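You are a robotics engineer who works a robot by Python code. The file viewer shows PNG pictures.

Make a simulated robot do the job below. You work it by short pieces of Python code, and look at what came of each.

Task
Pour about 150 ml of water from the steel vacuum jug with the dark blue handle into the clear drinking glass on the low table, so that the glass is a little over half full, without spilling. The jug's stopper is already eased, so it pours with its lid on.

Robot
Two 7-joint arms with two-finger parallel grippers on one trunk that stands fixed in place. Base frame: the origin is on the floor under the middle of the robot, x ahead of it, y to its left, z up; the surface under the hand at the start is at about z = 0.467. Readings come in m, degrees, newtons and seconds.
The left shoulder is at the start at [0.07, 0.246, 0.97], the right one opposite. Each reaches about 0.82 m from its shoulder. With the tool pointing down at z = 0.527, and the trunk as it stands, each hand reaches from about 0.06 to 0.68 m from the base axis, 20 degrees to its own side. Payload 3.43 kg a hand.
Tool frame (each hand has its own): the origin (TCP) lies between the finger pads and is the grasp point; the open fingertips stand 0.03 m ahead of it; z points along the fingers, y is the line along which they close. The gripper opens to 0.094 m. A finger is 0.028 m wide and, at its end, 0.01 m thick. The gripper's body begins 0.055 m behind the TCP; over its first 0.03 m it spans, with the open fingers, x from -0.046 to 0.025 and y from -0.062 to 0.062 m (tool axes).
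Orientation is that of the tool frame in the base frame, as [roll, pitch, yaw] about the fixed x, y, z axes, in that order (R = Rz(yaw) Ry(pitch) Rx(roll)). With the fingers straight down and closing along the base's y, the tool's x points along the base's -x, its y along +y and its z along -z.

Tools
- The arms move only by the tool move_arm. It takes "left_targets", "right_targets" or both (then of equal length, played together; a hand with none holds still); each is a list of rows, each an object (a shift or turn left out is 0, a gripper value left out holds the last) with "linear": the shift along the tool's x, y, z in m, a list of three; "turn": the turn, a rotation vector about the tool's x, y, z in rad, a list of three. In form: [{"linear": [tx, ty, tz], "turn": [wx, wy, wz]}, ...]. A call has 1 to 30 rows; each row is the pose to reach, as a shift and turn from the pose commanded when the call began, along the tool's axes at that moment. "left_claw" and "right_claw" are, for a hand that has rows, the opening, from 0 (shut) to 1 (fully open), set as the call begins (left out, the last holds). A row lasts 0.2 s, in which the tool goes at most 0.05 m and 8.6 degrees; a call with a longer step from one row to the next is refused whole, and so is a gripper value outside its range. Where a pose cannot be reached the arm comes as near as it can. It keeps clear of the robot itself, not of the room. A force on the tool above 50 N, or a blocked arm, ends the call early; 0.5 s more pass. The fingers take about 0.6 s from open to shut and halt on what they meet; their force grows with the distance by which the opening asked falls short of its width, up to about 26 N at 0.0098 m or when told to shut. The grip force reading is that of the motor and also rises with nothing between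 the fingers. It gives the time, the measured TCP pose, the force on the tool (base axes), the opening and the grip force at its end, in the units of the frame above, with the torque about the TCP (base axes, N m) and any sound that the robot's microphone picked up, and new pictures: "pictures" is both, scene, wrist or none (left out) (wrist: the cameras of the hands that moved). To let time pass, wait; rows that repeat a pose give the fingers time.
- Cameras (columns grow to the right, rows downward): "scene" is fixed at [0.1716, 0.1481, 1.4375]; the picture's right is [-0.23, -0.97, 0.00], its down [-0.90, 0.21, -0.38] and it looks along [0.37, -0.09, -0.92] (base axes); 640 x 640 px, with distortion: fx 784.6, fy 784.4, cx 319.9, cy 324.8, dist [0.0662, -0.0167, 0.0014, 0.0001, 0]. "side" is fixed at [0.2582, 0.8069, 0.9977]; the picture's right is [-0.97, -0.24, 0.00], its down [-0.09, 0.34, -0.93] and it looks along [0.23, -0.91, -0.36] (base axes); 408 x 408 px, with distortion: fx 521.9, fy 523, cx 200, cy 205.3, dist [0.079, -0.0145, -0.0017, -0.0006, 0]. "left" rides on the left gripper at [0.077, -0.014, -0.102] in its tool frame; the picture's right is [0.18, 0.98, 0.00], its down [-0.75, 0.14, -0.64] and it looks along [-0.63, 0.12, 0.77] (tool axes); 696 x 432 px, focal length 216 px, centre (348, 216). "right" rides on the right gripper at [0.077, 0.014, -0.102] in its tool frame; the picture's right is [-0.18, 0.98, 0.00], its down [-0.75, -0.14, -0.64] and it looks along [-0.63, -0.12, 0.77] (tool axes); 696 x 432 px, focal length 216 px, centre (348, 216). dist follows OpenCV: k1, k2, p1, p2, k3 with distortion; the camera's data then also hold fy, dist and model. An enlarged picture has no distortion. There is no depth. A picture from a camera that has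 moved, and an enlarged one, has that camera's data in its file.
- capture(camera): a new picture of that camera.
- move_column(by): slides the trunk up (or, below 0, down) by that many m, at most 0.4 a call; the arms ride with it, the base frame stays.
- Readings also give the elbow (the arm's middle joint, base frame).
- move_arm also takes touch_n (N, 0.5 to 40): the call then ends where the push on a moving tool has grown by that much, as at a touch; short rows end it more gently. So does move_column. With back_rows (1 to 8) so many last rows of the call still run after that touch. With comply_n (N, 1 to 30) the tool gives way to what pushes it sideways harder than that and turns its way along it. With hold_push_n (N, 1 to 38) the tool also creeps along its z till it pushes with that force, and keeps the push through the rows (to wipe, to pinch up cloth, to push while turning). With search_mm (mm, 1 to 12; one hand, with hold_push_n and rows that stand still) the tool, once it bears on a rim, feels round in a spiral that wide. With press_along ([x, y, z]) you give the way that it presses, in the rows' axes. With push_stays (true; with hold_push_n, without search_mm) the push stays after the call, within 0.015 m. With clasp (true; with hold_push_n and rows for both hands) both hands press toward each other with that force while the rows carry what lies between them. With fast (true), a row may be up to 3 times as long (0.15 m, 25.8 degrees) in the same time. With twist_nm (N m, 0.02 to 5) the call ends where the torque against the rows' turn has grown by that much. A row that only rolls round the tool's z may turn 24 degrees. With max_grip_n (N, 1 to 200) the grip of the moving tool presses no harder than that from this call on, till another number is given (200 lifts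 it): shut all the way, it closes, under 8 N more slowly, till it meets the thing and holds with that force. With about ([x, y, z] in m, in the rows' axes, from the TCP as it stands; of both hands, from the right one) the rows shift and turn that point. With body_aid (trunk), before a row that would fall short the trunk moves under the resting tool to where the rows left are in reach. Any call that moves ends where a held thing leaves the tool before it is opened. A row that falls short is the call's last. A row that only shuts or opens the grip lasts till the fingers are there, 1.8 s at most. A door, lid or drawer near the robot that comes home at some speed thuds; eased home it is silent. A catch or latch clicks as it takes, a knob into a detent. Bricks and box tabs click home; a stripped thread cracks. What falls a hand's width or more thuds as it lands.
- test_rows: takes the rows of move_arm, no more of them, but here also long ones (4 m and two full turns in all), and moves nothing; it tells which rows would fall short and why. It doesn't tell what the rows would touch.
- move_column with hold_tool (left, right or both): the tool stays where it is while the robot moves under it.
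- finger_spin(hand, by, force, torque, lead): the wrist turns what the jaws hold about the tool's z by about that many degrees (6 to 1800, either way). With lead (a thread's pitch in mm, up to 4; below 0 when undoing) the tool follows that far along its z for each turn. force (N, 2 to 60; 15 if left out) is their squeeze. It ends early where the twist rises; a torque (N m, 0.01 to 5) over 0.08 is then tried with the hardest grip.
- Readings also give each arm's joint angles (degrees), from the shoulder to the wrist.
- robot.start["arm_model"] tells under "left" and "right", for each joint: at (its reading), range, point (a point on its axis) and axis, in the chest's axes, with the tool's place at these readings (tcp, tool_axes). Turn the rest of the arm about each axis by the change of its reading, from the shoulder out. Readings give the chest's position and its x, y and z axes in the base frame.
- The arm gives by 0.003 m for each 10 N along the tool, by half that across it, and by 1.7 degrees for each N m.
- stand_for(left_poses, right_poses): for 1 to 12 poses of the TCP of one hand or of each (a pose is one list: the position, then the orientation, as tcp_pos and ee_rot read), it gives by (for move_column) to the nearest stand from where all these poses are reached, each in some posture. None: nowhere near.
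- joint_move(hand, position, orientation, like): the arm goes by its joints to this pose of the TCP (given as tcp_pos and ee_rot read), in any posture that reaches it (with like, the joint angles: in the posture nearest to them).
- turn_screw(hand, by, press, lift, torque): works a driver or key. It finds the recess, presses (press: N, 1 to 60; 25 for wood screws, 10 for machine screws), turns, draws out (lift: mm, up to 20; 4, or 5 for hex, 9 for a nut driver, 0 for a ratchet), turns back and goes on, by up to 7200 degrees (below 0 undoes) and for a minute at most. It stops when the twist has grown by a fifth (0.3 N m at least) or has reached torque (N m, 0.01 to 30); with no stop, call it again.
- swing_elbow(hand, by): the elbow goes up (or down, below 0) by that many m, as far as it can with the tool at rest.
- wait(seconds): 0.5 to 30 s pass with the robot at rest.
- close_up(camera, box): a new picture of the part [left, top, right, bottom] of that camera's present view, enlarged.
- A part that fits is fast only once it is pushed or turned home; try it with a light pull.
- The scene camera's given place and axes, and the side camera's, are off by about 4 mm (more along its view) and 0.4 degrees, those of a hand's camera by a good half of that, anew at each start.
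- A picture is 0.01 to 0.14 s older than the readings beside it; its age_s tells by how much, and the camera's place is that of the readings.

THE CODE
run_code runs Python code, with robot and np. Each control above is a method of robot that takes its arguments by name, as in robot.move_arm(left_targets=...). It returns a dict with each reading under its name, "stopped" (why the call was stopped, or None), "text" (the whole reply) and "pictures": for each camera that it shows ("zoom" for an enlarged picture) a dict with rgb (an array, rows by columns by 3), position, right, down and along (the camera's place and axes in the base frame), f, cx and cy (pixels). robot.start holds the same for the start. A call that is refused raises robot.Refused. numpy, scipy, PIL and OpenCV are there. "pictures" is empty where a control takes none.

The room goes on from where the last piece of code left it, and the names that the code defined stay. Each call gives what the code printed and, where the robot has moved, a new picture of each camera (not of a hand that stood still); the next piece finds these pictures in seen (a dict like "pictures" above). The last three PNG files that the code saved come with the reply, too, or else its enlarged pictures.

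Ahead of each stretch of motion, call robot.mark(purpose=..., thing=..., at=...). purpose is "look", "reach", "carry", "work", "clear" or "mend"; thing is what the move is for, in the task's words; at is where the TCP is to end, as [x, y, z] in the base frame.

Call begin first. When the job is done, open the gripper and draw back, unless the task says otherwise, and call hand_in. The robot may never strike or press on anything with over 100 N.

Request:
begin()

```text
The code runs in /workdir/runs/start0.
t: 0.0
left_tcp_pos: [0.4077, 0.3656, 0.8823]
left_ee_rot: [-180.0, 0.1, -179.9]
left_force: [0.0, 0.5, 0.0]
left_moment: [-0.01, 0.0, 0.0]
left_opening: 0.0941
left_grasp_force: 0.1
left_joint angles: [169.5, -2.7, -22.2, 118.5, 24.8, -62.1, -9.5]
left_elbow: [0.1515, 0.2437, 1.2515]
right_tcp_pos: [0.4585, -0.1034, 0.9002]
right_ee_rot: [179.9, 0.0, -179.9]
right_force: [-0.5, 0.0, 1.2]
right_moment: [0.06, -0.01, -0.05]
right_opening: 0.0941
right_grasp_force: 0.0
right_joint angles: [131.2, 32.9, 62.6, 104.6, 93.2, 96.4, -148.6]
right_elbow: [0.2716, -0.3803, 1.1285]
trunk travel left (down, up): [-0.55, 0.29]
chest position: [0.0007, 0.0005, 0.9696]
chest axes: [[1.0, -0.0002, -0.0001], [0.0002, 1.0, 0.0], [0.0001, 0.0, 1.0]]
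at 0 s; pictures: scene, right, left, side
```

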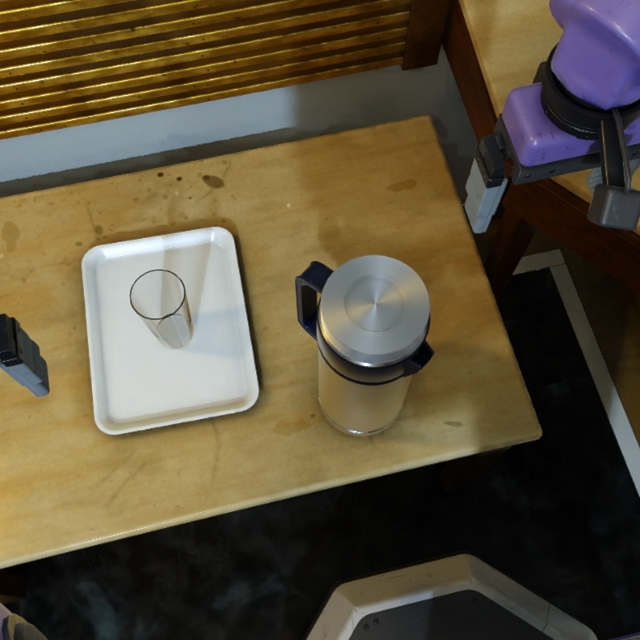

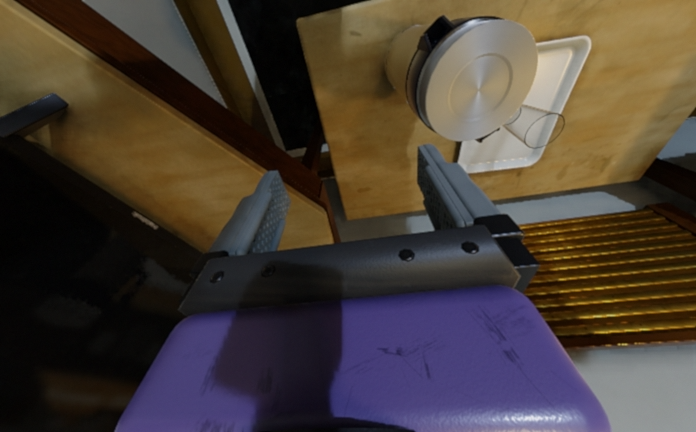

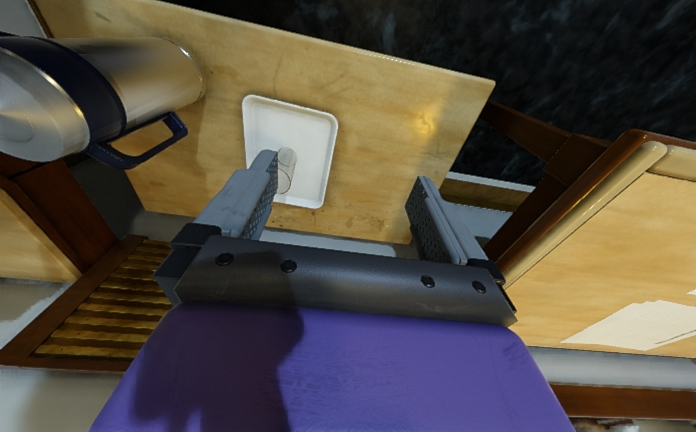

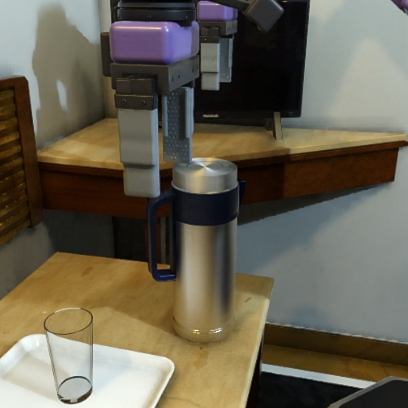

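```python
import numpy as np, cv2
from PIL import Image
print(robot.start.keys())
print(robot.start['arm_model'])
for k,p in robot.start['pictures'].items():
    print(k,{a:(b if a!='rgb' else b.shape) for a,b in p.items()})
Z={}
def zoom(name,cam,box):
    r=robot.close_up(camera=cam,box=box)
    p=r['pictures']['zoom']; Z[name]=p
    Image.fromarray(p['rgb']).save(name+'.png')
    print(name,{a:(b if a!='rgb' else b.shape) for a,b in p.items()})
    return p
zoom('s_jug','scene',[270,240,470,440])
zoom('d_jug','side',[100,145,305,350])
zoom('l_jug','left',[0,10,220,190])
```

```text
dict_keys(['stopped', 'text', 't', 'left_tcp_pos', 'left_ee_rot', 'left_force', 'left_moment', 'left_opening', 'left_grasp_force', 'left_joint angles', 'left_elbow', 'right_tcp_pos', 'right_ee_rot', 'right_force', 'right_moment', 'right_opening', 'right_grasp_force', 'right_joint angles', 'right_elbow', 'trunk travel left (down, up)', 'chest position', 'chest axes', 'pictures', 'arm_model'])
{'left': {'at': [169.55, -2.71, -22.18, 118.47, 24.78, -62.14, -9.52], 'range': [[-66.0, 170.0], [-23.0, 147.0], [-147.0, 147.0], [2.0, 144.0], [-164.0, 164.0], [-164.0, 164.0], [-172.0, 172.0]], 'point': [[0.0699, 0.177, 0.0001], [0.0699, 0.2463, 0.0001], [0.0856, 0.2421, 0.0854], [0.1494, 0.2437, 0.28], [0.2438, 0.2857, 0.2393], [0.4069, 0.3663, 0.1027], [0.4069, 0.3663, 0.0477]], 'axis': [[0.0, -1.0, 0.0], [-0.9834, 0.0, 0.1813], [-0.1811, 0.0473, -0.9823], [-0.3634, 0.925, 0.1115], [-0.7171, -0.3541, 0.6004], [0.1429, -0.8541, 0.5001], [-0.0003, -0.0002, 1.0]], 'slides': [False, False, False, False, False, False, False], 'tcp': [0.407, 0.3663, -0.0873], 'tool_axes': [[-1.0, 0.0003, -0.0003], [0.0003, 1.0, 0.0002], [0.0003, 0.0002, -1.0]]}, 'right': {'at': [131.22, 32.86, 62.65, 104.61, 93.2, 96.38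, -148.62], 'range': [[-66.0, 170.0], [-23.0, 147.0], [-147.0, 147.0], [2.0, 144.0], [-164.0, 164.0], [-164.0, 164.0], [-172.0, 172.0]], 'point': [[0.0699, -0.1771, 0.0001], [0.0699, -0.2463, 0.0001], [0.1248, -0.2934, 0.0482], [0.2725, -0.3813, 0.1595], [0.3475, -0.2993, 0.1573], [0.4577, -0.104, 0.1194], [0.4577, -0.104, 0.0644]], 'axis': [[0.0, -1.0, 0.0], [0.659, 0.0, -0.7521], [0.6318, -0.5425, 0.5536], [-0.3978, 0.3859, 0.8323], [0.4843, 0.8589, -0.1668], [-0.4507, 0.7394, -0.5002], [0.0002, 0.0, -1.0]], 'slides': [False, False, False, False, False, False, False], 'tcp': [0.4577, -0.104, -0.0706], 'tool_axes': [[-1.0, 0.0001, -0.0002], [0.0001, 1.0, 0.0], [0.0002, 0.0, -1.0]]}}
scene {'position': array([0.1716, 0.1481, 1.4375]), 'right': array([-0.2303, -0.9731,  0.    ]), 'down': array([-0.8999,  0.213 , -0.3806]), 'along': array([ 0.3703, -0.0876, -0.9248]), 'f': 784.6, 'cx': 319.9, 'cy': 324.8, 'fy': 784.4, 'dist': array([ 0.0662, -0.0167,  0.0014,  0.0001,  0.    ]), 'model': 'radial', 'age_s': 0.106, 'rgb': (640, 640, 3)}
right {'position': array([ 0.3812, -0.0894,  1.0014]), 'right': array([ 1.857e-01,  9.826e-01, -2.000e-04]), 'down': array([ 0.7532, -0.1422,  0.6423]), 'along': array([ 0.631 , -0.1194, -0.7665]), 'f': 215.8, 'cx': 348.0, 'cy': 216.0, 'age_s': 0.089, 'rgb': (432, 696, 3)}
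left {'position': array([0.3309, 0.3524, 0.9856]), 'right': array([-1.826e-01,  9.832e-01, -1.000e-04]), 'down': array([0.7542, 0.1401, 0.6416]), 'along': array([ 0.6309,  0.1171, -0.767 ]), 'f': 215.8, 'cx': 348.0, 'cy': 216.0, 'age_s': 0.085, 'rgb': (432, 696, 3)}
side {'position': array([0.2582, 0.8069, 0.9977]), 'right': array([-0.9702, -0.2422,  0.    ]), 'down': array([-0.0861,  0.345 , -0.9347]), 'along': array([ 0.2263, -0.9068, -0.3555]), 'f': 521.9, 'cx': 200.0, 'cy': 205.3, 'fy': 523.0, 'dist': array([ 0.079 , -0.0145, -0.0017, -0.0006,  0.    ]), 'model': 'radial', 'age_s': 0.097, 'rgb': (408, 408, 3)}
s_jug {'position': array([0.1716, 0.1481, 1.4375]), 'right': array([-0.2303, -0.9731,  0.    ]), 'down': array([-0.8999,  0.213 , -0.3806]), 'along': array([ 0.3703, -0.0876, -0.9248]), 'f': 2513.1, 'cx': 160.0, 'cy': 271.6, 'age_s': 0.106, 'rgb': (640, 640, 3)}
d_jug {'position': array([0.2582, 0.8069, 0.9977]), 'right': array([-0.9702, -0.2422,  0.    ]), 'down': array([-0.0861,  0.345 , -0.9347]), 'along': array([ 0.2263, -0.9068, -0.3555]), 'f': 1042.2, 'cx': 198.8, 'cy': 120.4, 'age_s': 0.097, 'rgb': (408, 408, 3)}
l_jug {'position': array([0.3309, 0.3524, 0.9856]), 'right': array([-1.826e-01,  9.832e-01, -1.000e-04]), 'down': array([0.7542, 0.1401, 0.6416]), 'along': array([ 0.6309,  0.1171, -0.767 ]), 'f': 517.8, 'cx': 835.2, 'cy': 494.4, 'age_s': 0.085, 'rgb': (432, 696, 3)}
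at 0 s; pictures: s_jug.png, d_jug.png, l_jug.png
```

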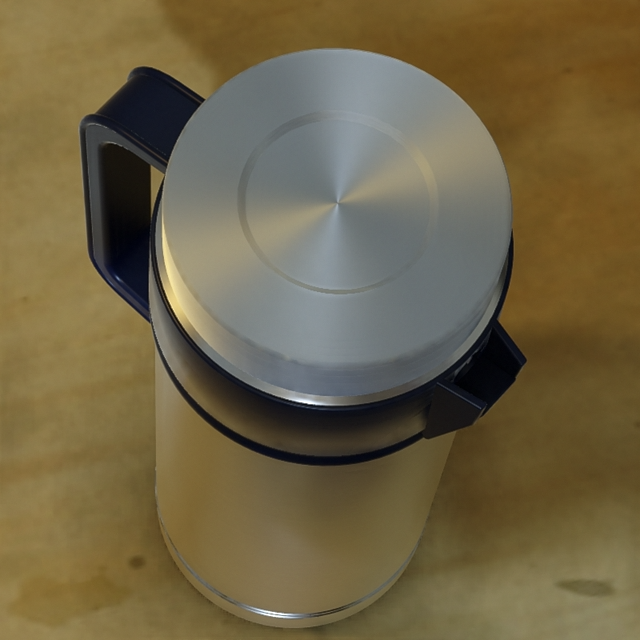

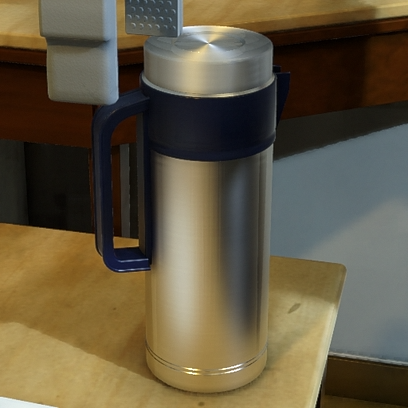

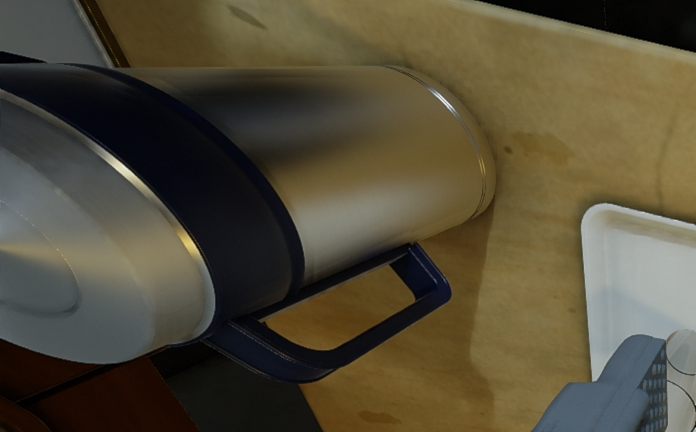

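```python
zoom('s_gl','scene',[105,255,215,365])
zoom('d_gl','side',[15,298,125,408])
zoom('r_jug','right',[370,0,600,180])
```

```text
s_gl {'position': array([0.1716, 0.1481, 1.4375]), 'right': array([-0.2303, -0.9731,  0.    ]), 'down': array([-0.8999,  0.213 , -0.3806]), 'along': array([ 0.3703, -0.0876, -0.9248]), 'f': 4569.1, 'cx': 1247.6, 'cy': 406.1, 'age_s': 0.106, 'rgb': (640, 640, 3)}
d_gl {'position': array([0.2582, 0.8069, 0.9977]), 'right': array([-0.9702, -0.2422,  0.    ]), 'down': array([-0.0861,  0.345 , -0.9347]), 'along': array([ 0.2263, -0.9068, -0.3555]), 'f': 1958.5, 'cx': 685.8, 'cy': -343.2, 'age_s': 0.097, 'rgb': (408, 408, 3)}
r_jug {'position': array([ 0.3812, -0.0894,  1.0014]), 'right': array([ 1.857e-01,  9.826e-01, -2.000e-04]), 'down': array([ 0.7532, -0.1422,  0.6423]), 'along': array([ 0.631 , -0.1194, -0.7665]), 'f': 517.8, 'cx': 19.2, 'cy': 518.4, 'age_s': 0.089, 'rgb': (432, 696, 3)}
at 0 s; pictures: s_gl.png, d_gl.png, r_jug.png
```

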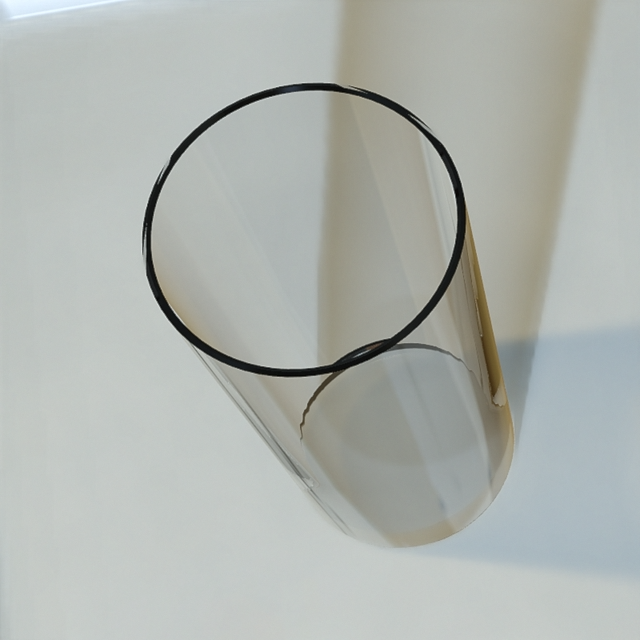

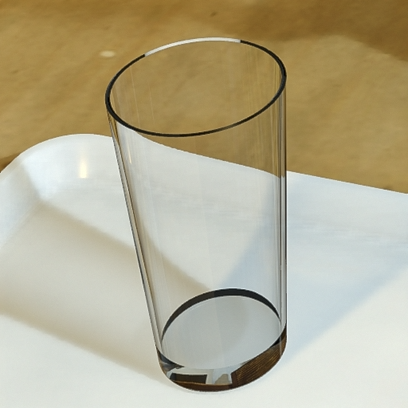

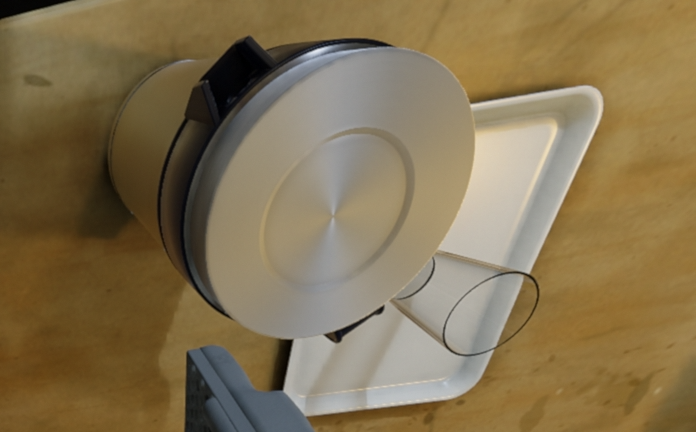

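```python
zoom('s_hd','scene',[275,250,365,350])
zoom('d_hd','side',[120,183,220,288])
zoom('s_sp','scene',[385,325,450,390])
Image.fromarray(cv2.resize(Z['d_hd']['rgb'],None,fx=2,fy=2,interpolation=cv2.INTER_CUBIC)).save('d_hd.png')
```

```text
s_hd {'position': array([0.1716, 0.1481, 1.4375]), 'right': array([-0.2303, -0.9731,  0.    ]), 'down': array([-0.8999,  0.213 , -0.3806]), 'along': array([ 0.3703, -0.0876, -0.9248]), 'f': 5024.2, 'cx': 319.4, 'cy': 478.7, 'age_s': 0.106, 'rgb': (640, 640, 3)}
d_hd {'position': array([0.2582, 0.8069, 0.9977]), 'right': array([-0.9702, -0.2422,  0.    ]), 'down': array([-0.0861,  0.345 , -0.9347]), 'along': array([ 0.2263, -0.9068, -0.3555]), 'f': 2033.9, 'cx': 320.4, 'cy': 86.6, 'age_s': 0.097, 'rgb': (408, 408, 3)}
s_sp {'position': array([0.1716, 0.1481, 1.4375]), 'right': array([-0.2303, -0.9731,  0.    ]), 'down': array([-0.8999,  0.213 , -0.3806]), 'along': array([ 0.3703, -0.0876, -0.9248]), 'f': 7727.1, 'cx': -639.7, 'cy': -1.7, 'age_s': 0.106, 'rgb': (640, 640, 3)}
at 0 s; pictures: s_hd.png, s_sp.png, d_hd.png
```

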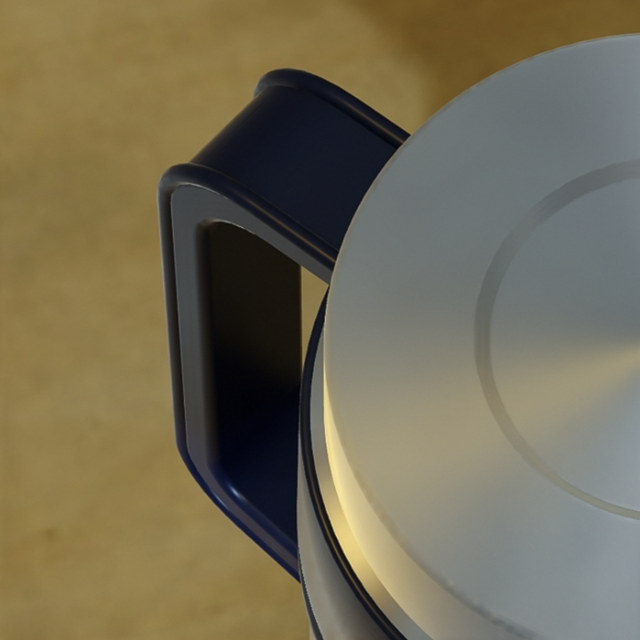

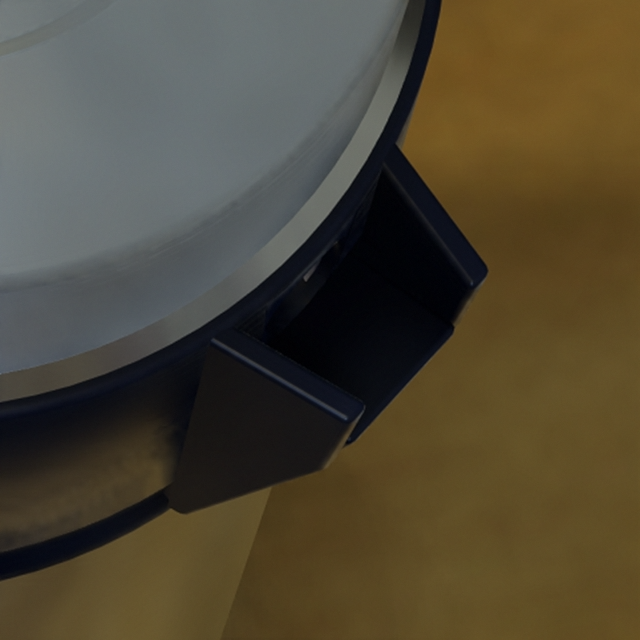

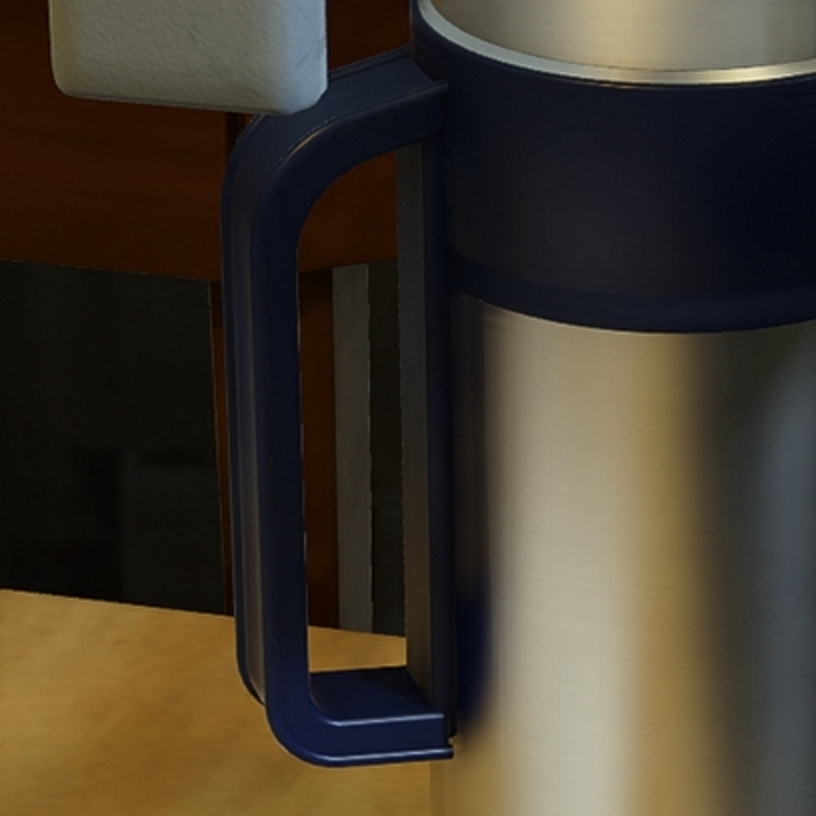

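```python
from scipy.spatial.transform import Rotation as Rot
from scipy.optimize import least_squares
np.set_printoptions(precision=4,suppress=True,linewidth=150)
def ray(p,u,v):
    x=(u-p['cx'])/p['f']; y=(v-p['cy'])/p.get('fy',p['f'])
    if 'dist' in p:
        x,y=cv2.undistortPoints(np.array([[[x,y]]],float),np.eye(3),np.array(p['dist'],float))[0,0]
    d=np.array(p['right'])*x+np.array(p['down'])*y+np.array(p['along'])
    return np.array(p['position'],float),d/np.linalg.norm(d)
def proj(p,X):
    X=np.atleast_2d(X)-p['position']
    z=X@p['along']; x=X@p['right']/z; y=X@p['down']/z
    if 'dist' in p:
        k1,k2,p1,p2,k3=p['dist']; r2=x*x+y*y; s=1+k1*r2+k2*r2*r2
        x,y=x*s+2*p1*x*y+p2*(r2+2*x*x), y*s+p1*(r2+2*y*y)+2*p2*x*y
    return np.c_[p['cx']+p['f']*x,p['cy']+p.get('fy',p['f'])*y]
def tri(*obs):
    A=np.zeros((3,3));b=np.zeros(3);rs=[]
    for p,u,v in obs:
        o,d=ray(p,u,v);M=np.eye(3)-np.outer(d,d);A+=M;b+=M@o;rs.append((o,M))
    X=np.linalg.solve(A,b)
    return X,np.array([np.linalg.norm(M@(X-o)) for o,M in rs])
def atz(p,u,v,z):
    o,d=ray(p,u,v);return o+d*(z-o[2])/d[2]
S0=robot.start['pictures']
print('lid',tri((Z['s_jug'],337,204),(Z['d_jug'],209,42),(Z['r_jug'],333,216)))
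print('lid',tri((Z['s_jug'],337,204),(Z['d_jug'],209,42)))
print('rim',tri((Z['s_gl'],305,229),(Z['d_gl'],196,87),(Z['r_jug'],491,313)))
print('rim',tri((Z['s_gl'],305,229),(Z['d_gl'],196,87)))
print('gl base',tri((Z['s_gl'],405,450),(Z['d_gl'],222,347)))
print('table corner near right',tri((S0['scene'],542,435),(S0['side'],273,279),(S0['right'],297,18)))
print('table corner far right',tri((S0['scene'],430,116),(S0['side'],56,253),(S0['right'],348,220)))
for uv in [(494,82),(442,200)]: print(atz(S0['left'],*uv,0.467))
for uv in [(83,250),(232,228),(260,407),(97,436)]: print('tray',atz(S0['scene'],*uv,0.485))
```

```text
lid (array([0.4466, 0.0284, 0.7614]), array([0.0043, 0.0028, 0.0015]))
lid (array([0.4475, 0.0283, 0.7614]), array([0.0035, 0.0035]))
rim (array([0.5871, 0.246 , 0.5904]), array([0.0053, 0.0016, 0.0038]))
rim (array([0.5896, 0.245 , 0.5898]), array([0.0033, 0.0033]))
gl base (array([0.5895, 0.2454, 0.4701]), array([0.0029, 0.0029]))
table corner near right (array([ 0.3453, -0.179 ,  0.4623]), array([0.0065, 0.0024, 0.0057]))
table corner far right (array([ 0.8494, -0.18  ,  0.4607]), array([0.0055, 0.0003, 0.0053]))
[0.3483 0.6618 0.467 ]
[0.6463 0.693  0.467 ]
tray [0.7341 0.3456 0.485 ]
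tray [0.7217 0.1427 0.485 ]
tray [0.4616 0.1569 0.485 ]
tray [0.4721 0.3593 0.485 ]
at 0 s; pictures: none, as the robot has not moved
```

```python
def toolR(rot): return Rot.from_euler('xyz',rot,degrees=True).as_matrix()
st=robot.start
def fingerpts(pos,rot,op):
    R=toolR(rot);P=[]
    for s in(-1,1):
        for x in(-.014,.014):
            for y in(op/2,op/2+.01):
                P.append([x,s*y,.03])
    for x in(-.046,.025):
        for y in(-.062,.062): P.append([x,y,-.055])
    return np.array(pos)+np.array(P)@R.T
FL=fingerpts(st['left_tcp_pos'],st['left_ee_rot'],.094);FR=fingerpts(st['right_tcp_pos'],st['right_ee_rot'],.094)
def overlay(p,name,pts=None,lines=None,s=1):
    im=cv2.resize(np.ascontiguousarray(p['rgb']),None,fx=s,fy=s,interpolation=cv2.INTER_CUBIC)
    if pts is not None:
        for u,v in proj(p,pts):
            if abs(u)<5000 and abs(v)<5000: cv2.circle(im,(int(round(u*s)),int(round(v*s))),2,(255,0,0),-1)
    for L in lines or []:
        q=proj(p,L)*s
        cv2.polylines(im,[np.round(q*8).astype(np.int32)],False,(0,255,0),1,cv2.LINE_AA,3)
    Image.fromarray(im).save(name+'.png')
def zoom(name,cam,box,save=True):
    r=robot.close_up(camera=cam,box=[int(b) for b in box])
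    p=r['pictures']['zoom']; Z[name]=p
    if save: Image.fromarray(p['rgb']).save(name+'.png')
    return p
overlay(zoom('d_f','side',[85,40,250,205]),'d_f',np.r_[FL,FR],s=2)
overlay(zoom('s_fr','scene',[450,110,590,250]),'s_fr',FR)
overlay(zoom('s_fl','scene',[0,305,100,405]),'s_fl',FL)
```

```text
at 0 s; pictures: d_f.png, s_fr.png, s_fl.png
```

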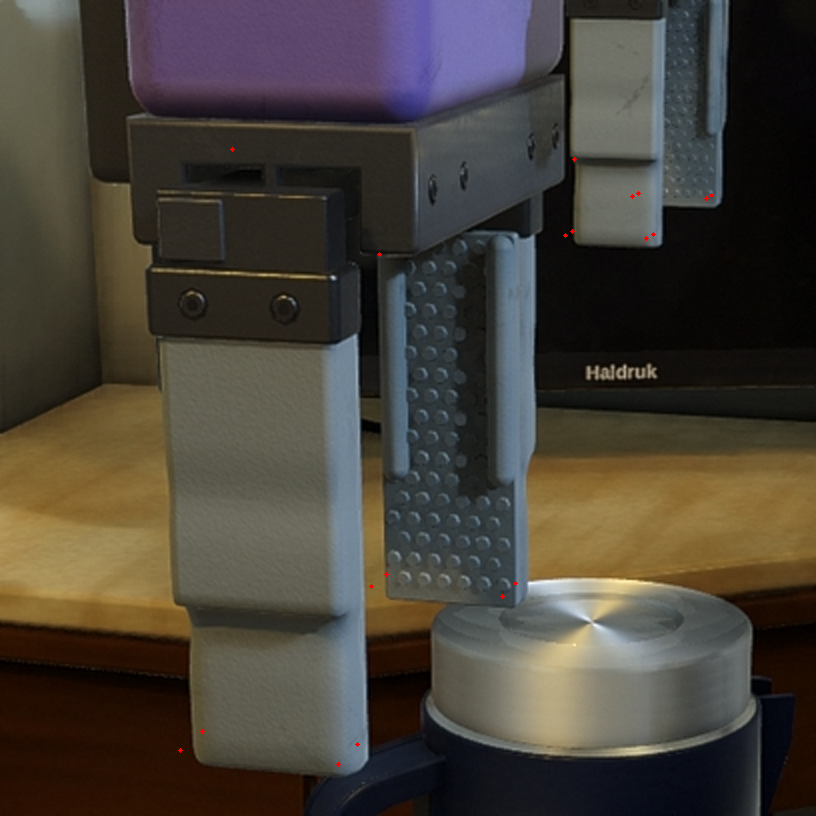

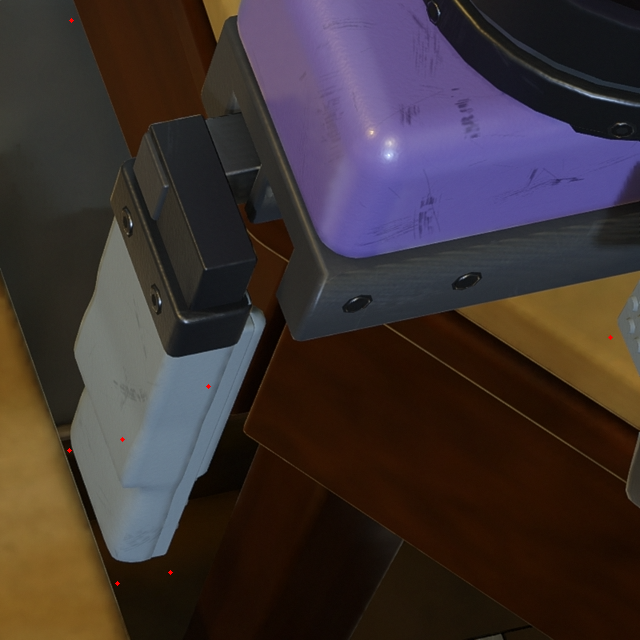

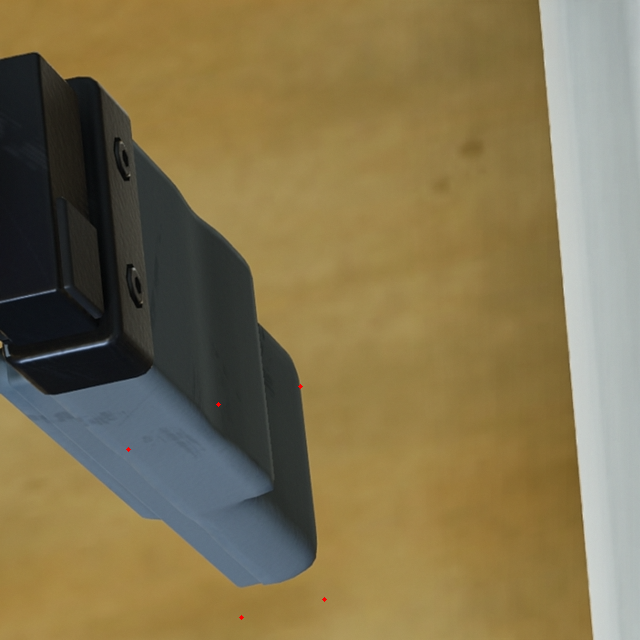

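```python
zoom('l_hd','left',[75,100,205,180])
zoom('r_sp','right',[400,5,490,61])
p=zoom('d_top','side',[165,148,255,238]); Image.fromarray(cv2.resize(p['rgb'],None,fx=2,fy=2,interpolation=cv2.INTER_CUBIC)).save('d_top.png')
def gam(name,g=0.55,s=1):
    im=(255*(Z[name]['rgb']/255.)**g).astype(np.uint8)
    Image.fromarray(cv2.resize(im,None,fx=s,fy=s,interpolation=cv2.INTER_CUBIC)).save(name+'.png')
gam('l_hd');gam('r_sp');gam('d_top',s=2)
```

```text
at 0 s; pictures: l_hd.png, r_sp.png, d_top.png
```

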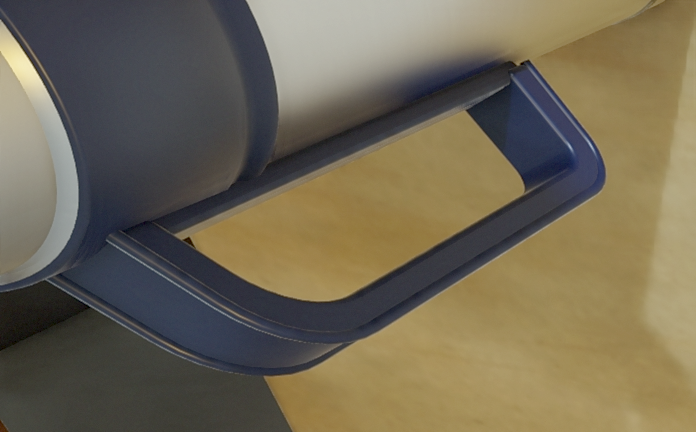

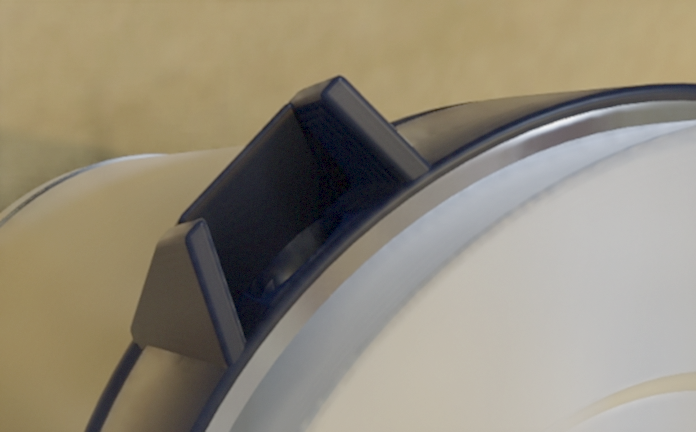

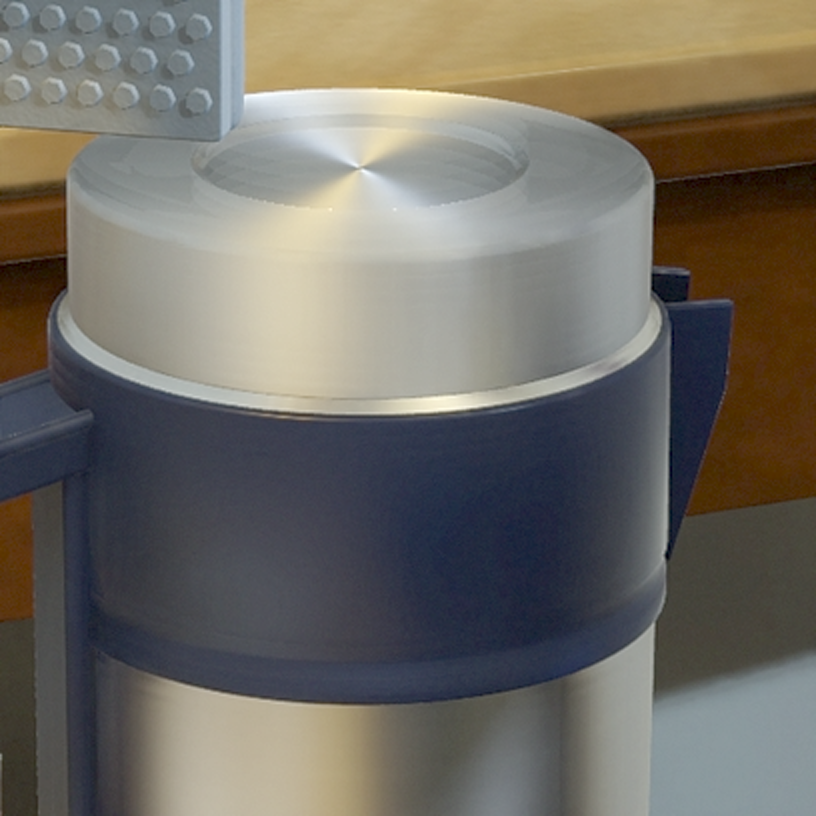

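```python
def camof(n): return {'s':'scene','d':'side','l':'left','r':'right'}[n[0]]
CN=['scene','side','left','right']
def corr(p,c):
    q=dict(p);B=np.c_[p['right'],p['down'],p['along']]
    B2=B@Rot.from_rotvec(c[3:]).as_matrix()
    q['position']=np.array(p['position'])+B@c[:3];q['right'],q['down'],q['along']=B2.T
    return q
PT={
'lid':[('s_jug',337,204),('d_top',180.5,84.5),('r_jug',333,216)],
'ckA':[('s_sp',360,409),('d_top',366,150),('r_sp',337,77)],
'ckB':[('s_sp',483,272),('d_top',344,134.5),('r_sp',198,220)],
'htop':[('d_hd',223.5,43.5),('l_hd',108,237)],
'hbot':[('d_hd',226,376),('l_hd',530,62)],
'hbin':[('d_hd',221.5,357.5),('l_hd',511,72)],
'dot':[('s_jug',137,563),('l_jug',508,150)],
'stain':[('s_jug',585,587),('r_jug',36,80),('l_jug',247,17),('d_jug',296,309)],
}
def fp(side,x,y):
    return np.array(st[side+'_tcp_pos'])+toolR(st[side+'_ee_rot'])@np.array([x,y,.03])
KN=[('d_f',195/2,766/2,fp('left',-.014,.057)),('d_f',352/2,778/2,fp('left',.014,.057)),
('d_f',386/2,598/2,fp('left',-.014,-.047)),('d_f',514/2,607/2,fp('left',.014,-.047)),
('d_f',574/2,245/2,fp('right',-.014,.057)),('d_f',656/2,248/2,fp('right',.014,.057)),('d_f',717/2,208/2,fp('right',.014,-.047)),
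('s_fr',113,564,fp('right',.014,.057)),('s_fr',166,554,fp('right',.014,.047)),
('s_fl',238,588,fp('left',.014,-.047)),('s_fl',319,572,fp('left',.014,-.057))]
def darkring(name,c,ax,ang,w=8):
    g=cv2.GaussianBlur(Z[name]['rgb'].astype(np.float32).mean(2),(0,0),.8);out=[]
    for t in np.linspace(0,2*np.pi,40,endpoint=False):
        d=np.array([[np.cos(ang),-np.sin(ang)],[np.sin(ang),np.cos(ang)]])@np.array([ax[0]*np.cos(t),ax[1]*np.sin(t)]);n=np.linalg.norm(d)
        rr=np.arange(n-w,n+w,.25);P=np.array(c)+rr[:,None]*d/n
        v=cv2.remap(g,P[:,0].astype(np.float32)[None],P[:,1].astype(np.float32)[None],cv2.INTER_LINEAR)[0]
        if v.min()<.65*np.median(v): out.append(P[v.argmin()]+.5)
    return np.array(out)
RG={'s_gl':darkring('s_gl',(305,229),(160,140),-.35,16),'d_gl':darkring('d_gl',(196,87),(90,47),-.15,8),'r_jug':darkring('r_jug',(491,313),(54,33),-.68,6)}
print({k:len(v) for k,v in RG.items()})
names=list(PT)
x0=np.r_[np.zeros(24),np.concatenate([tri(*[(Z[n],u,v) for n,u,v in PT[k]])[0] for k in names]),.588,.245,.59,.031]
def res(x):
    C={c:x[6*i:6*i+6] for i,c in enumerate(CN)};r=[]
    Q={n:corr(Z[n],C[camof(n)]) for n in Z}
    for i,c in enumerate(CN):
        s=1 if i<2 else .6
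        r+=list(C[c]/(s*np.array([.003,.003,.005,.005,.005,.005])))
    for i,k in enumerate(names):
        X=x[24+3*i:27+3*i]
        for n,u,v in PT[k]:
            d=(X-Q[n]['position'])@Q[n]['along']
            r+=list((proj(Q[n],X)[0]-[u,v])*d/Q[n]['f']/(.0006 if k!='stain' else .0015))
        if k in('dot','stain'): r.append((X[2]-.467)/.003)
    for n,u,v,X in KN:
        d=(X-Q[n]['position'])@Q[n]['along'];r+=list((proj(Q[n],X)[0]-[u,v])*d/Q[n]['f']/.0012)
    g=x[-4:]
    for n,P in RG.items():
        for u,v in P: r.append((np.linalg.norm(atz(Q[n],u,v,g[2])[:2]-g[:2])-g[3])/.0015)
    return np.array(r)
sol=least_squares(res,x0,x_scale=.003);x=sol.x
CC={c:x[6*i:6*i+6] for i,c in enumerate(CN)};print(CC,sol.cost,np.abs(sol.fun).max())
XP={k:x[24+3*i:27+3*i] for i,k in enumerate(names)}
for k in XP: print(k,XP[k])
G=x[-4:];print('glass',G)
def Q(n): return corr(Z[n],CC[camof(n)])
m=(XP['ckA']+XP['ckB'])/2-XP['lid'];print(m,np.degrees(np.arctan2(m[1],m[0])),np.hypot(*m[:2]))
```

```text
{'s_gl': 40, 'd_gl': 33, 'r_jug': 18}
{'scene': array([-0.0001,  0.0016,  0.0001, -0.0027,  0.0009,  0.0009]), 'side': array([-0.0018, -0.0017, -0.0002,  0.0015, -0.001 , -0.0034]), 'left': array([ 0.0005, -0.0009,  0.0001,  0.0003,  0.0006,  0.0011]), 'right': array([-0.0001,  0.0019,  0.0008, -0.002 ,  0.0011,  0.0001])} 5.938736649503606 1.0339784289444003
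lid [0.4475 0.0284 0.7616]
ckA [ 0.3858 -0.0018  0.7335]
ckB [ 0.3963 -0.0173  0.7337]
htop [0.486  0.0677 0.7256]
hbot [0.4857 0.0716 0.5764]
hbin [0.4877 0.0695 0.5837]
dot [0.4358 0.0942 0.4668]
stain [ 0.384  -0.0763  0.4673]
glass [0.5879 0.2452 0.5918 0.0319]
[-0.0565 -0.0379 -0.0281] -146.13096853948932 0.06804476008500755
at 0 s; pictures: none, as the robot has not moved
```

```python
JA=np.radians(33.9);JC=np.array([.4475,.0284,.467])
eh=np.array([np.cos(JA),np.sin(JA),0]);et=np.array([-np.sin(JA),np.cos(JA),0]);ez=np.array([0,0,1.])
RJ0=np.c_[eh,et,ez]
def onpl(n,u,v,t):
    o,d=ray(Q(n),u,v);s=(t-(o-JC)@et)/(d@et);return RJ0.T@(o+s*d-JC)
print('side inner edge')
for uv in [(443,131),(390,150),(345,170),(315,200),(299,245),(303,450),(308,670),(312,705),(335,722),(443,715)]: print(uv,onpl('d_hd',uv[0]/2,uv[1]/2,.011))
print('side outer edge')
for uv in [(447,84),(330,123),(290,155),(262,215),(260,260),(264,450),(268,700),(280,745),(320,767),(452,757)]: print(uv,onpl('d_hd',uv[0]/2,uv[1]/2,.0125))
print('strip near', onpl('d_hd',426/2,450/2,.010),'far',onpl('d_hd',402/2,450/2,-.010),'far outer',onpl('d_hd',228/2,450/2,-.0125))
print('left cam inner')
for uv in [(152,222),(240,280),(320,302),(350,295),(430,248),(525,193),(573,165),(511,72)]: print(uv,onpl('l_hd',*uv,.011))
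for uv in [(356,341),(480,267),(597,194)]: print('outer',uv,onpl('l_hd',*uv,.0125))
print('scene');print(onpl('s_hd',160,190,.0125),onpl('s_hd',177,445,.0125),onpl('s_hd',197,300,.011))
for uv in [(178,165),(278,70),(338,255),(408,135)]:
    print(uv,[RJ0.T@(atz(Q('s_hd'),*uv,z)-JC) for z in(.716,.726)])
print('lip',[RJ0.T@(tri((Q('s_sp'),*a),(Q('r_sp'),*b))[0]-JC) for a,b in[((452,328),(178,223)),((352,443),(291,103))]])
def circ(c,r,R=np.eye(3)):
    t=np.linspace(0,2*np.pi,80);return np.array(c)+np.c_[r*np.cos(t),r*np.sin(t),0*t]@R.T
L=[circ(JC+[0,0,z],r) for z,r in[(0.0,.05),(.006,.0535),(.205,.0545),(.263,.0545),(.293,.051)]]
overlay(Q('d_jug'),'o1',lines=L,s=2);overlay(Q('s_jug'),'o2',lines=L)
overlay(Q('d_gl'),'o3',lines=[circ(G[:3],G[3]),circ([G[0],G[1],.472],.025),circ([G[0],G[1],.481],.024)],s=2)
```

```text
side inner edge
(443, 131) [0.0545 0.011  0.2491]
(390, 150) [0.0657 0.011  0.2464]
(345, 170) [0.0752 0.011  0.2433]
(315, 200) [0.0816 0.011  0.2376]
(299, 245) [0.0852 0.011  0.2284]
(303, 450) [0.0856 0.011  0.1831]
(308, 670) [0.0859 0.011  0.1325]
(312, 705) [0.0852 0.011  0.1241]
(335, 722) [0.0803 0.011  0.1192]
(443, 715) [0.0565 0.011  0.1166]
side outer edge
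(447, 84) [0.054  0.0125 0.2596]
(330, 123) [0.0785 0.0125 0.2543]
(290, 155) [0.0869 0.0125 0.2485]
(262, 215) [0.093  0.0125 0.2364]
(260, 260) [0.0937 0.0125 0.2268]
(264, 450) [0.0942 0.0125 0.1851]
(268, 700) [0.0951 0.0125 0.1278]
(280, 745) [0.0928 0.0125 0.1167]
(320, 767) [0.0843 0.0125 0.1099]
(452, 757) [0.0551 0.0125 0.1069]
strip near [0.059  0.01   0.1786] far [ 0.0584 -0.01    0.1699] far outer [ 0.0957 -0.0125  0.1745]
left cam inner
(152, 222) [0.0548 0.011  0.2481]
(240, 280) [0.0721 0.011  0.2443]
(320, 302) [0.0838 0.011  0.2333]
(350, 295) [0.0857 0.011  0.2252]
(430, 248) [0.0855 0.011  0.1937]
(525, 193) [0.0854 0.011  0.1496]
(573, 165) [0.0853 0.011  0.1236]
(511, 72) [0.056  0.011  0.1155]
outer (356, 341) [0.0948 0.0125 0.2363]
outer (480, 267) [0.0954 0.0125 0.1869]
outer (597, 194) [0.0954 0.0125 0.1263]
scene
[0.0949 0.0125 0.2301] [0.095  0.0125 0.122 ] [0.0892 0.011  0.1927]
(178, 165) [array([0.0893, 0.0135, 0.249 ]), array([0.0858, 0.0169, 0.259 ])]
(278, 70) [array([ 0.0891, -0.0096,  0.249 ]), array([ 0.0856, -0.006 ,  0.259 ])]
(338, 255) [array([0.0599, 0.0078, 0.249 ]), array([0.0568, 0.0113, 0.259 ])]
(408, 135) [array([ 0.066 , -0.0152,  0.249 ]), array([ 0.0628, -0.0115,  0.259 ])]
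lip [array([-0.0673, -0.0083,  0.2526]), array([-0.0677,  0.0078,  0.2534])]
at 0 s; pictures: o1.png, o2.png, o3.png
```

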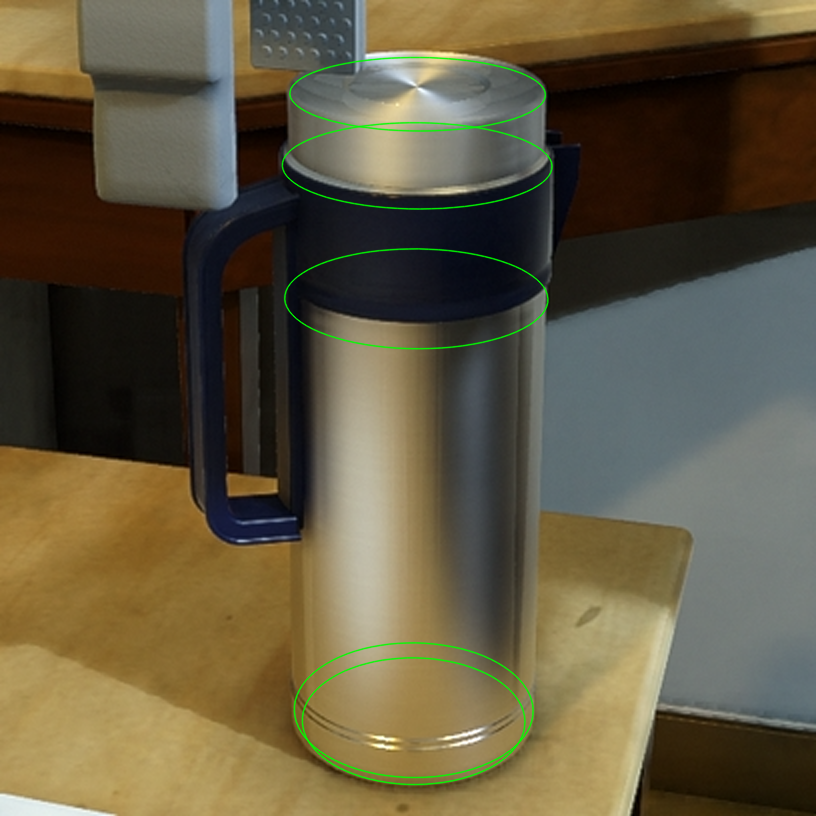

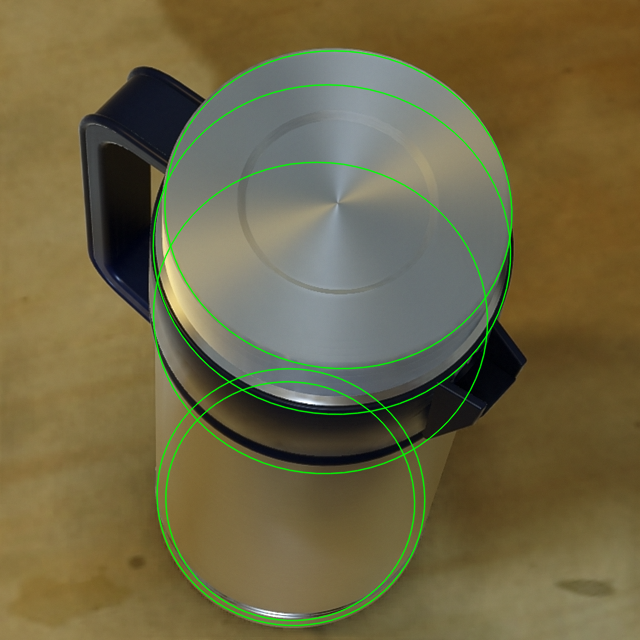

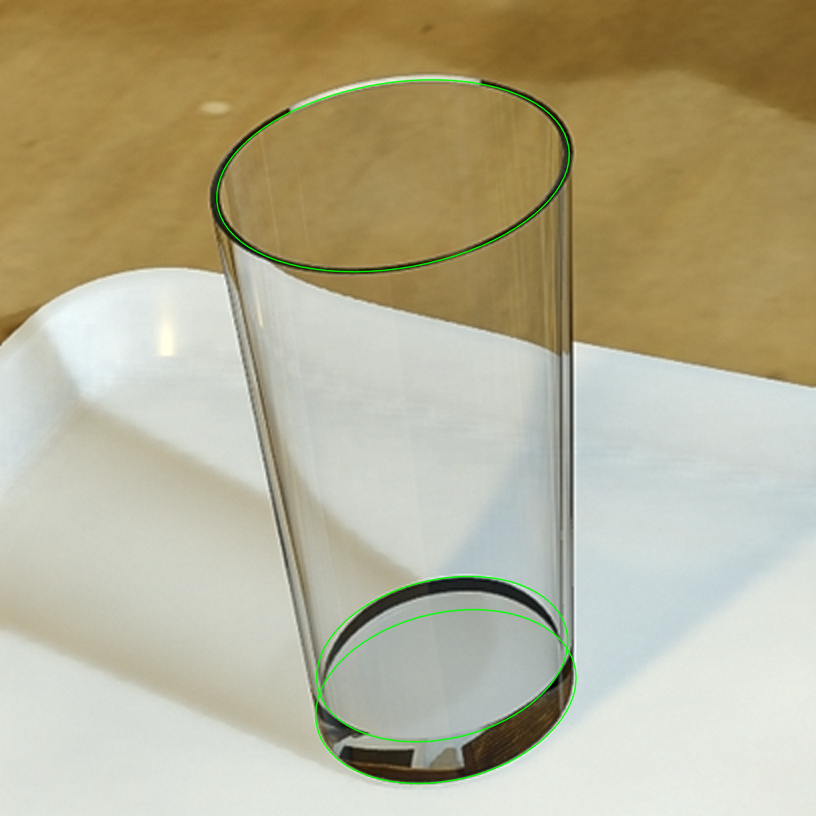

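```python
from scipy.spatial.transform import Slerp
def T(R,p):
    M=np.eye(4);M[:3,:3]=R;M[:3,3]=p;return M
inv=np.linalg.inv
TJ0=T(RJ0,JC)
LIP=np.array([-.0675,0,.253])
def grasp(alpha,camup,zg=.203,dl=.012):
    a=np.radians(alpha);z=np.array([0,-np.cos(a),-np.sin(a)]);x=np.array([0,-np.sin(a),np.cos(a)])*(1 if camup else -1)
    return T(np.c_[x,np.cross(z,x),z],np.array([.0903,0,zg])-dl*z)
def jugR(psi,th): return Rot.from_euler('z',psi,degrees=True).as_matrix()@Rot.from_euler('y',-th,degrees=True).as_matrix()
def juglip(psi,th,lip):
    R=jugR(psi,th);return T(R,np.array(lip)-R@LIP)
def rows(T0,Ts):
    out=[]
    for M in Ts:
        D=inv(T0)@M;out.append({'linear':D[:3,3].tolist(),'turn':Rot.from_matrix(D[:3,:3]).as_rotvec().tolist()})
    return out
def pose(r,s='left'): return T(toolR(r[s+'_ee_rot']),r[s+'_tcp_pos'])
def tr(v): return T(np.eye(3),v)
TL0=pose(st)
for camup in(0,1):
  for al in(20,35):
    g=grasp(al,camup);psi=60;e=np.array([np.cos(np.radians(psi)),np.sin(np.radians(psi)),0])
    seq=[TJ0@g@tr([0,0,-.07]),TJ0@g,tr([0,0,.16])@TJ0@g,juglip(psi,15,G[:3]+.01*e+[0,0,.26])@g]+[juglip(psi,th,G[:3]+.01*e+[0,0,h])@g for th,h in[(35,.12),(55,.05),(70,.025),(85,.02),(95,.02)]]
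    r=robot.test_rows(left_targets=rows(TL0,seq));print(camup,al,r['text'])
zoom('l_pad','left',[140,120,540,340]);gam('l_pad',.7)
zoom('s_gr','scene',[440,40,640,240])
zoom('d_gr','side',[90,0,290,200]);gam('d_gr',.7,2)
```

```text
0 20 every row is in reach
0 35 every row is in reach
1 20 every row is in reach
1 35 every row is in reach
at 0 s; pictures: scene, side, l_pad.png, s_gr.png, d_gr.png
```

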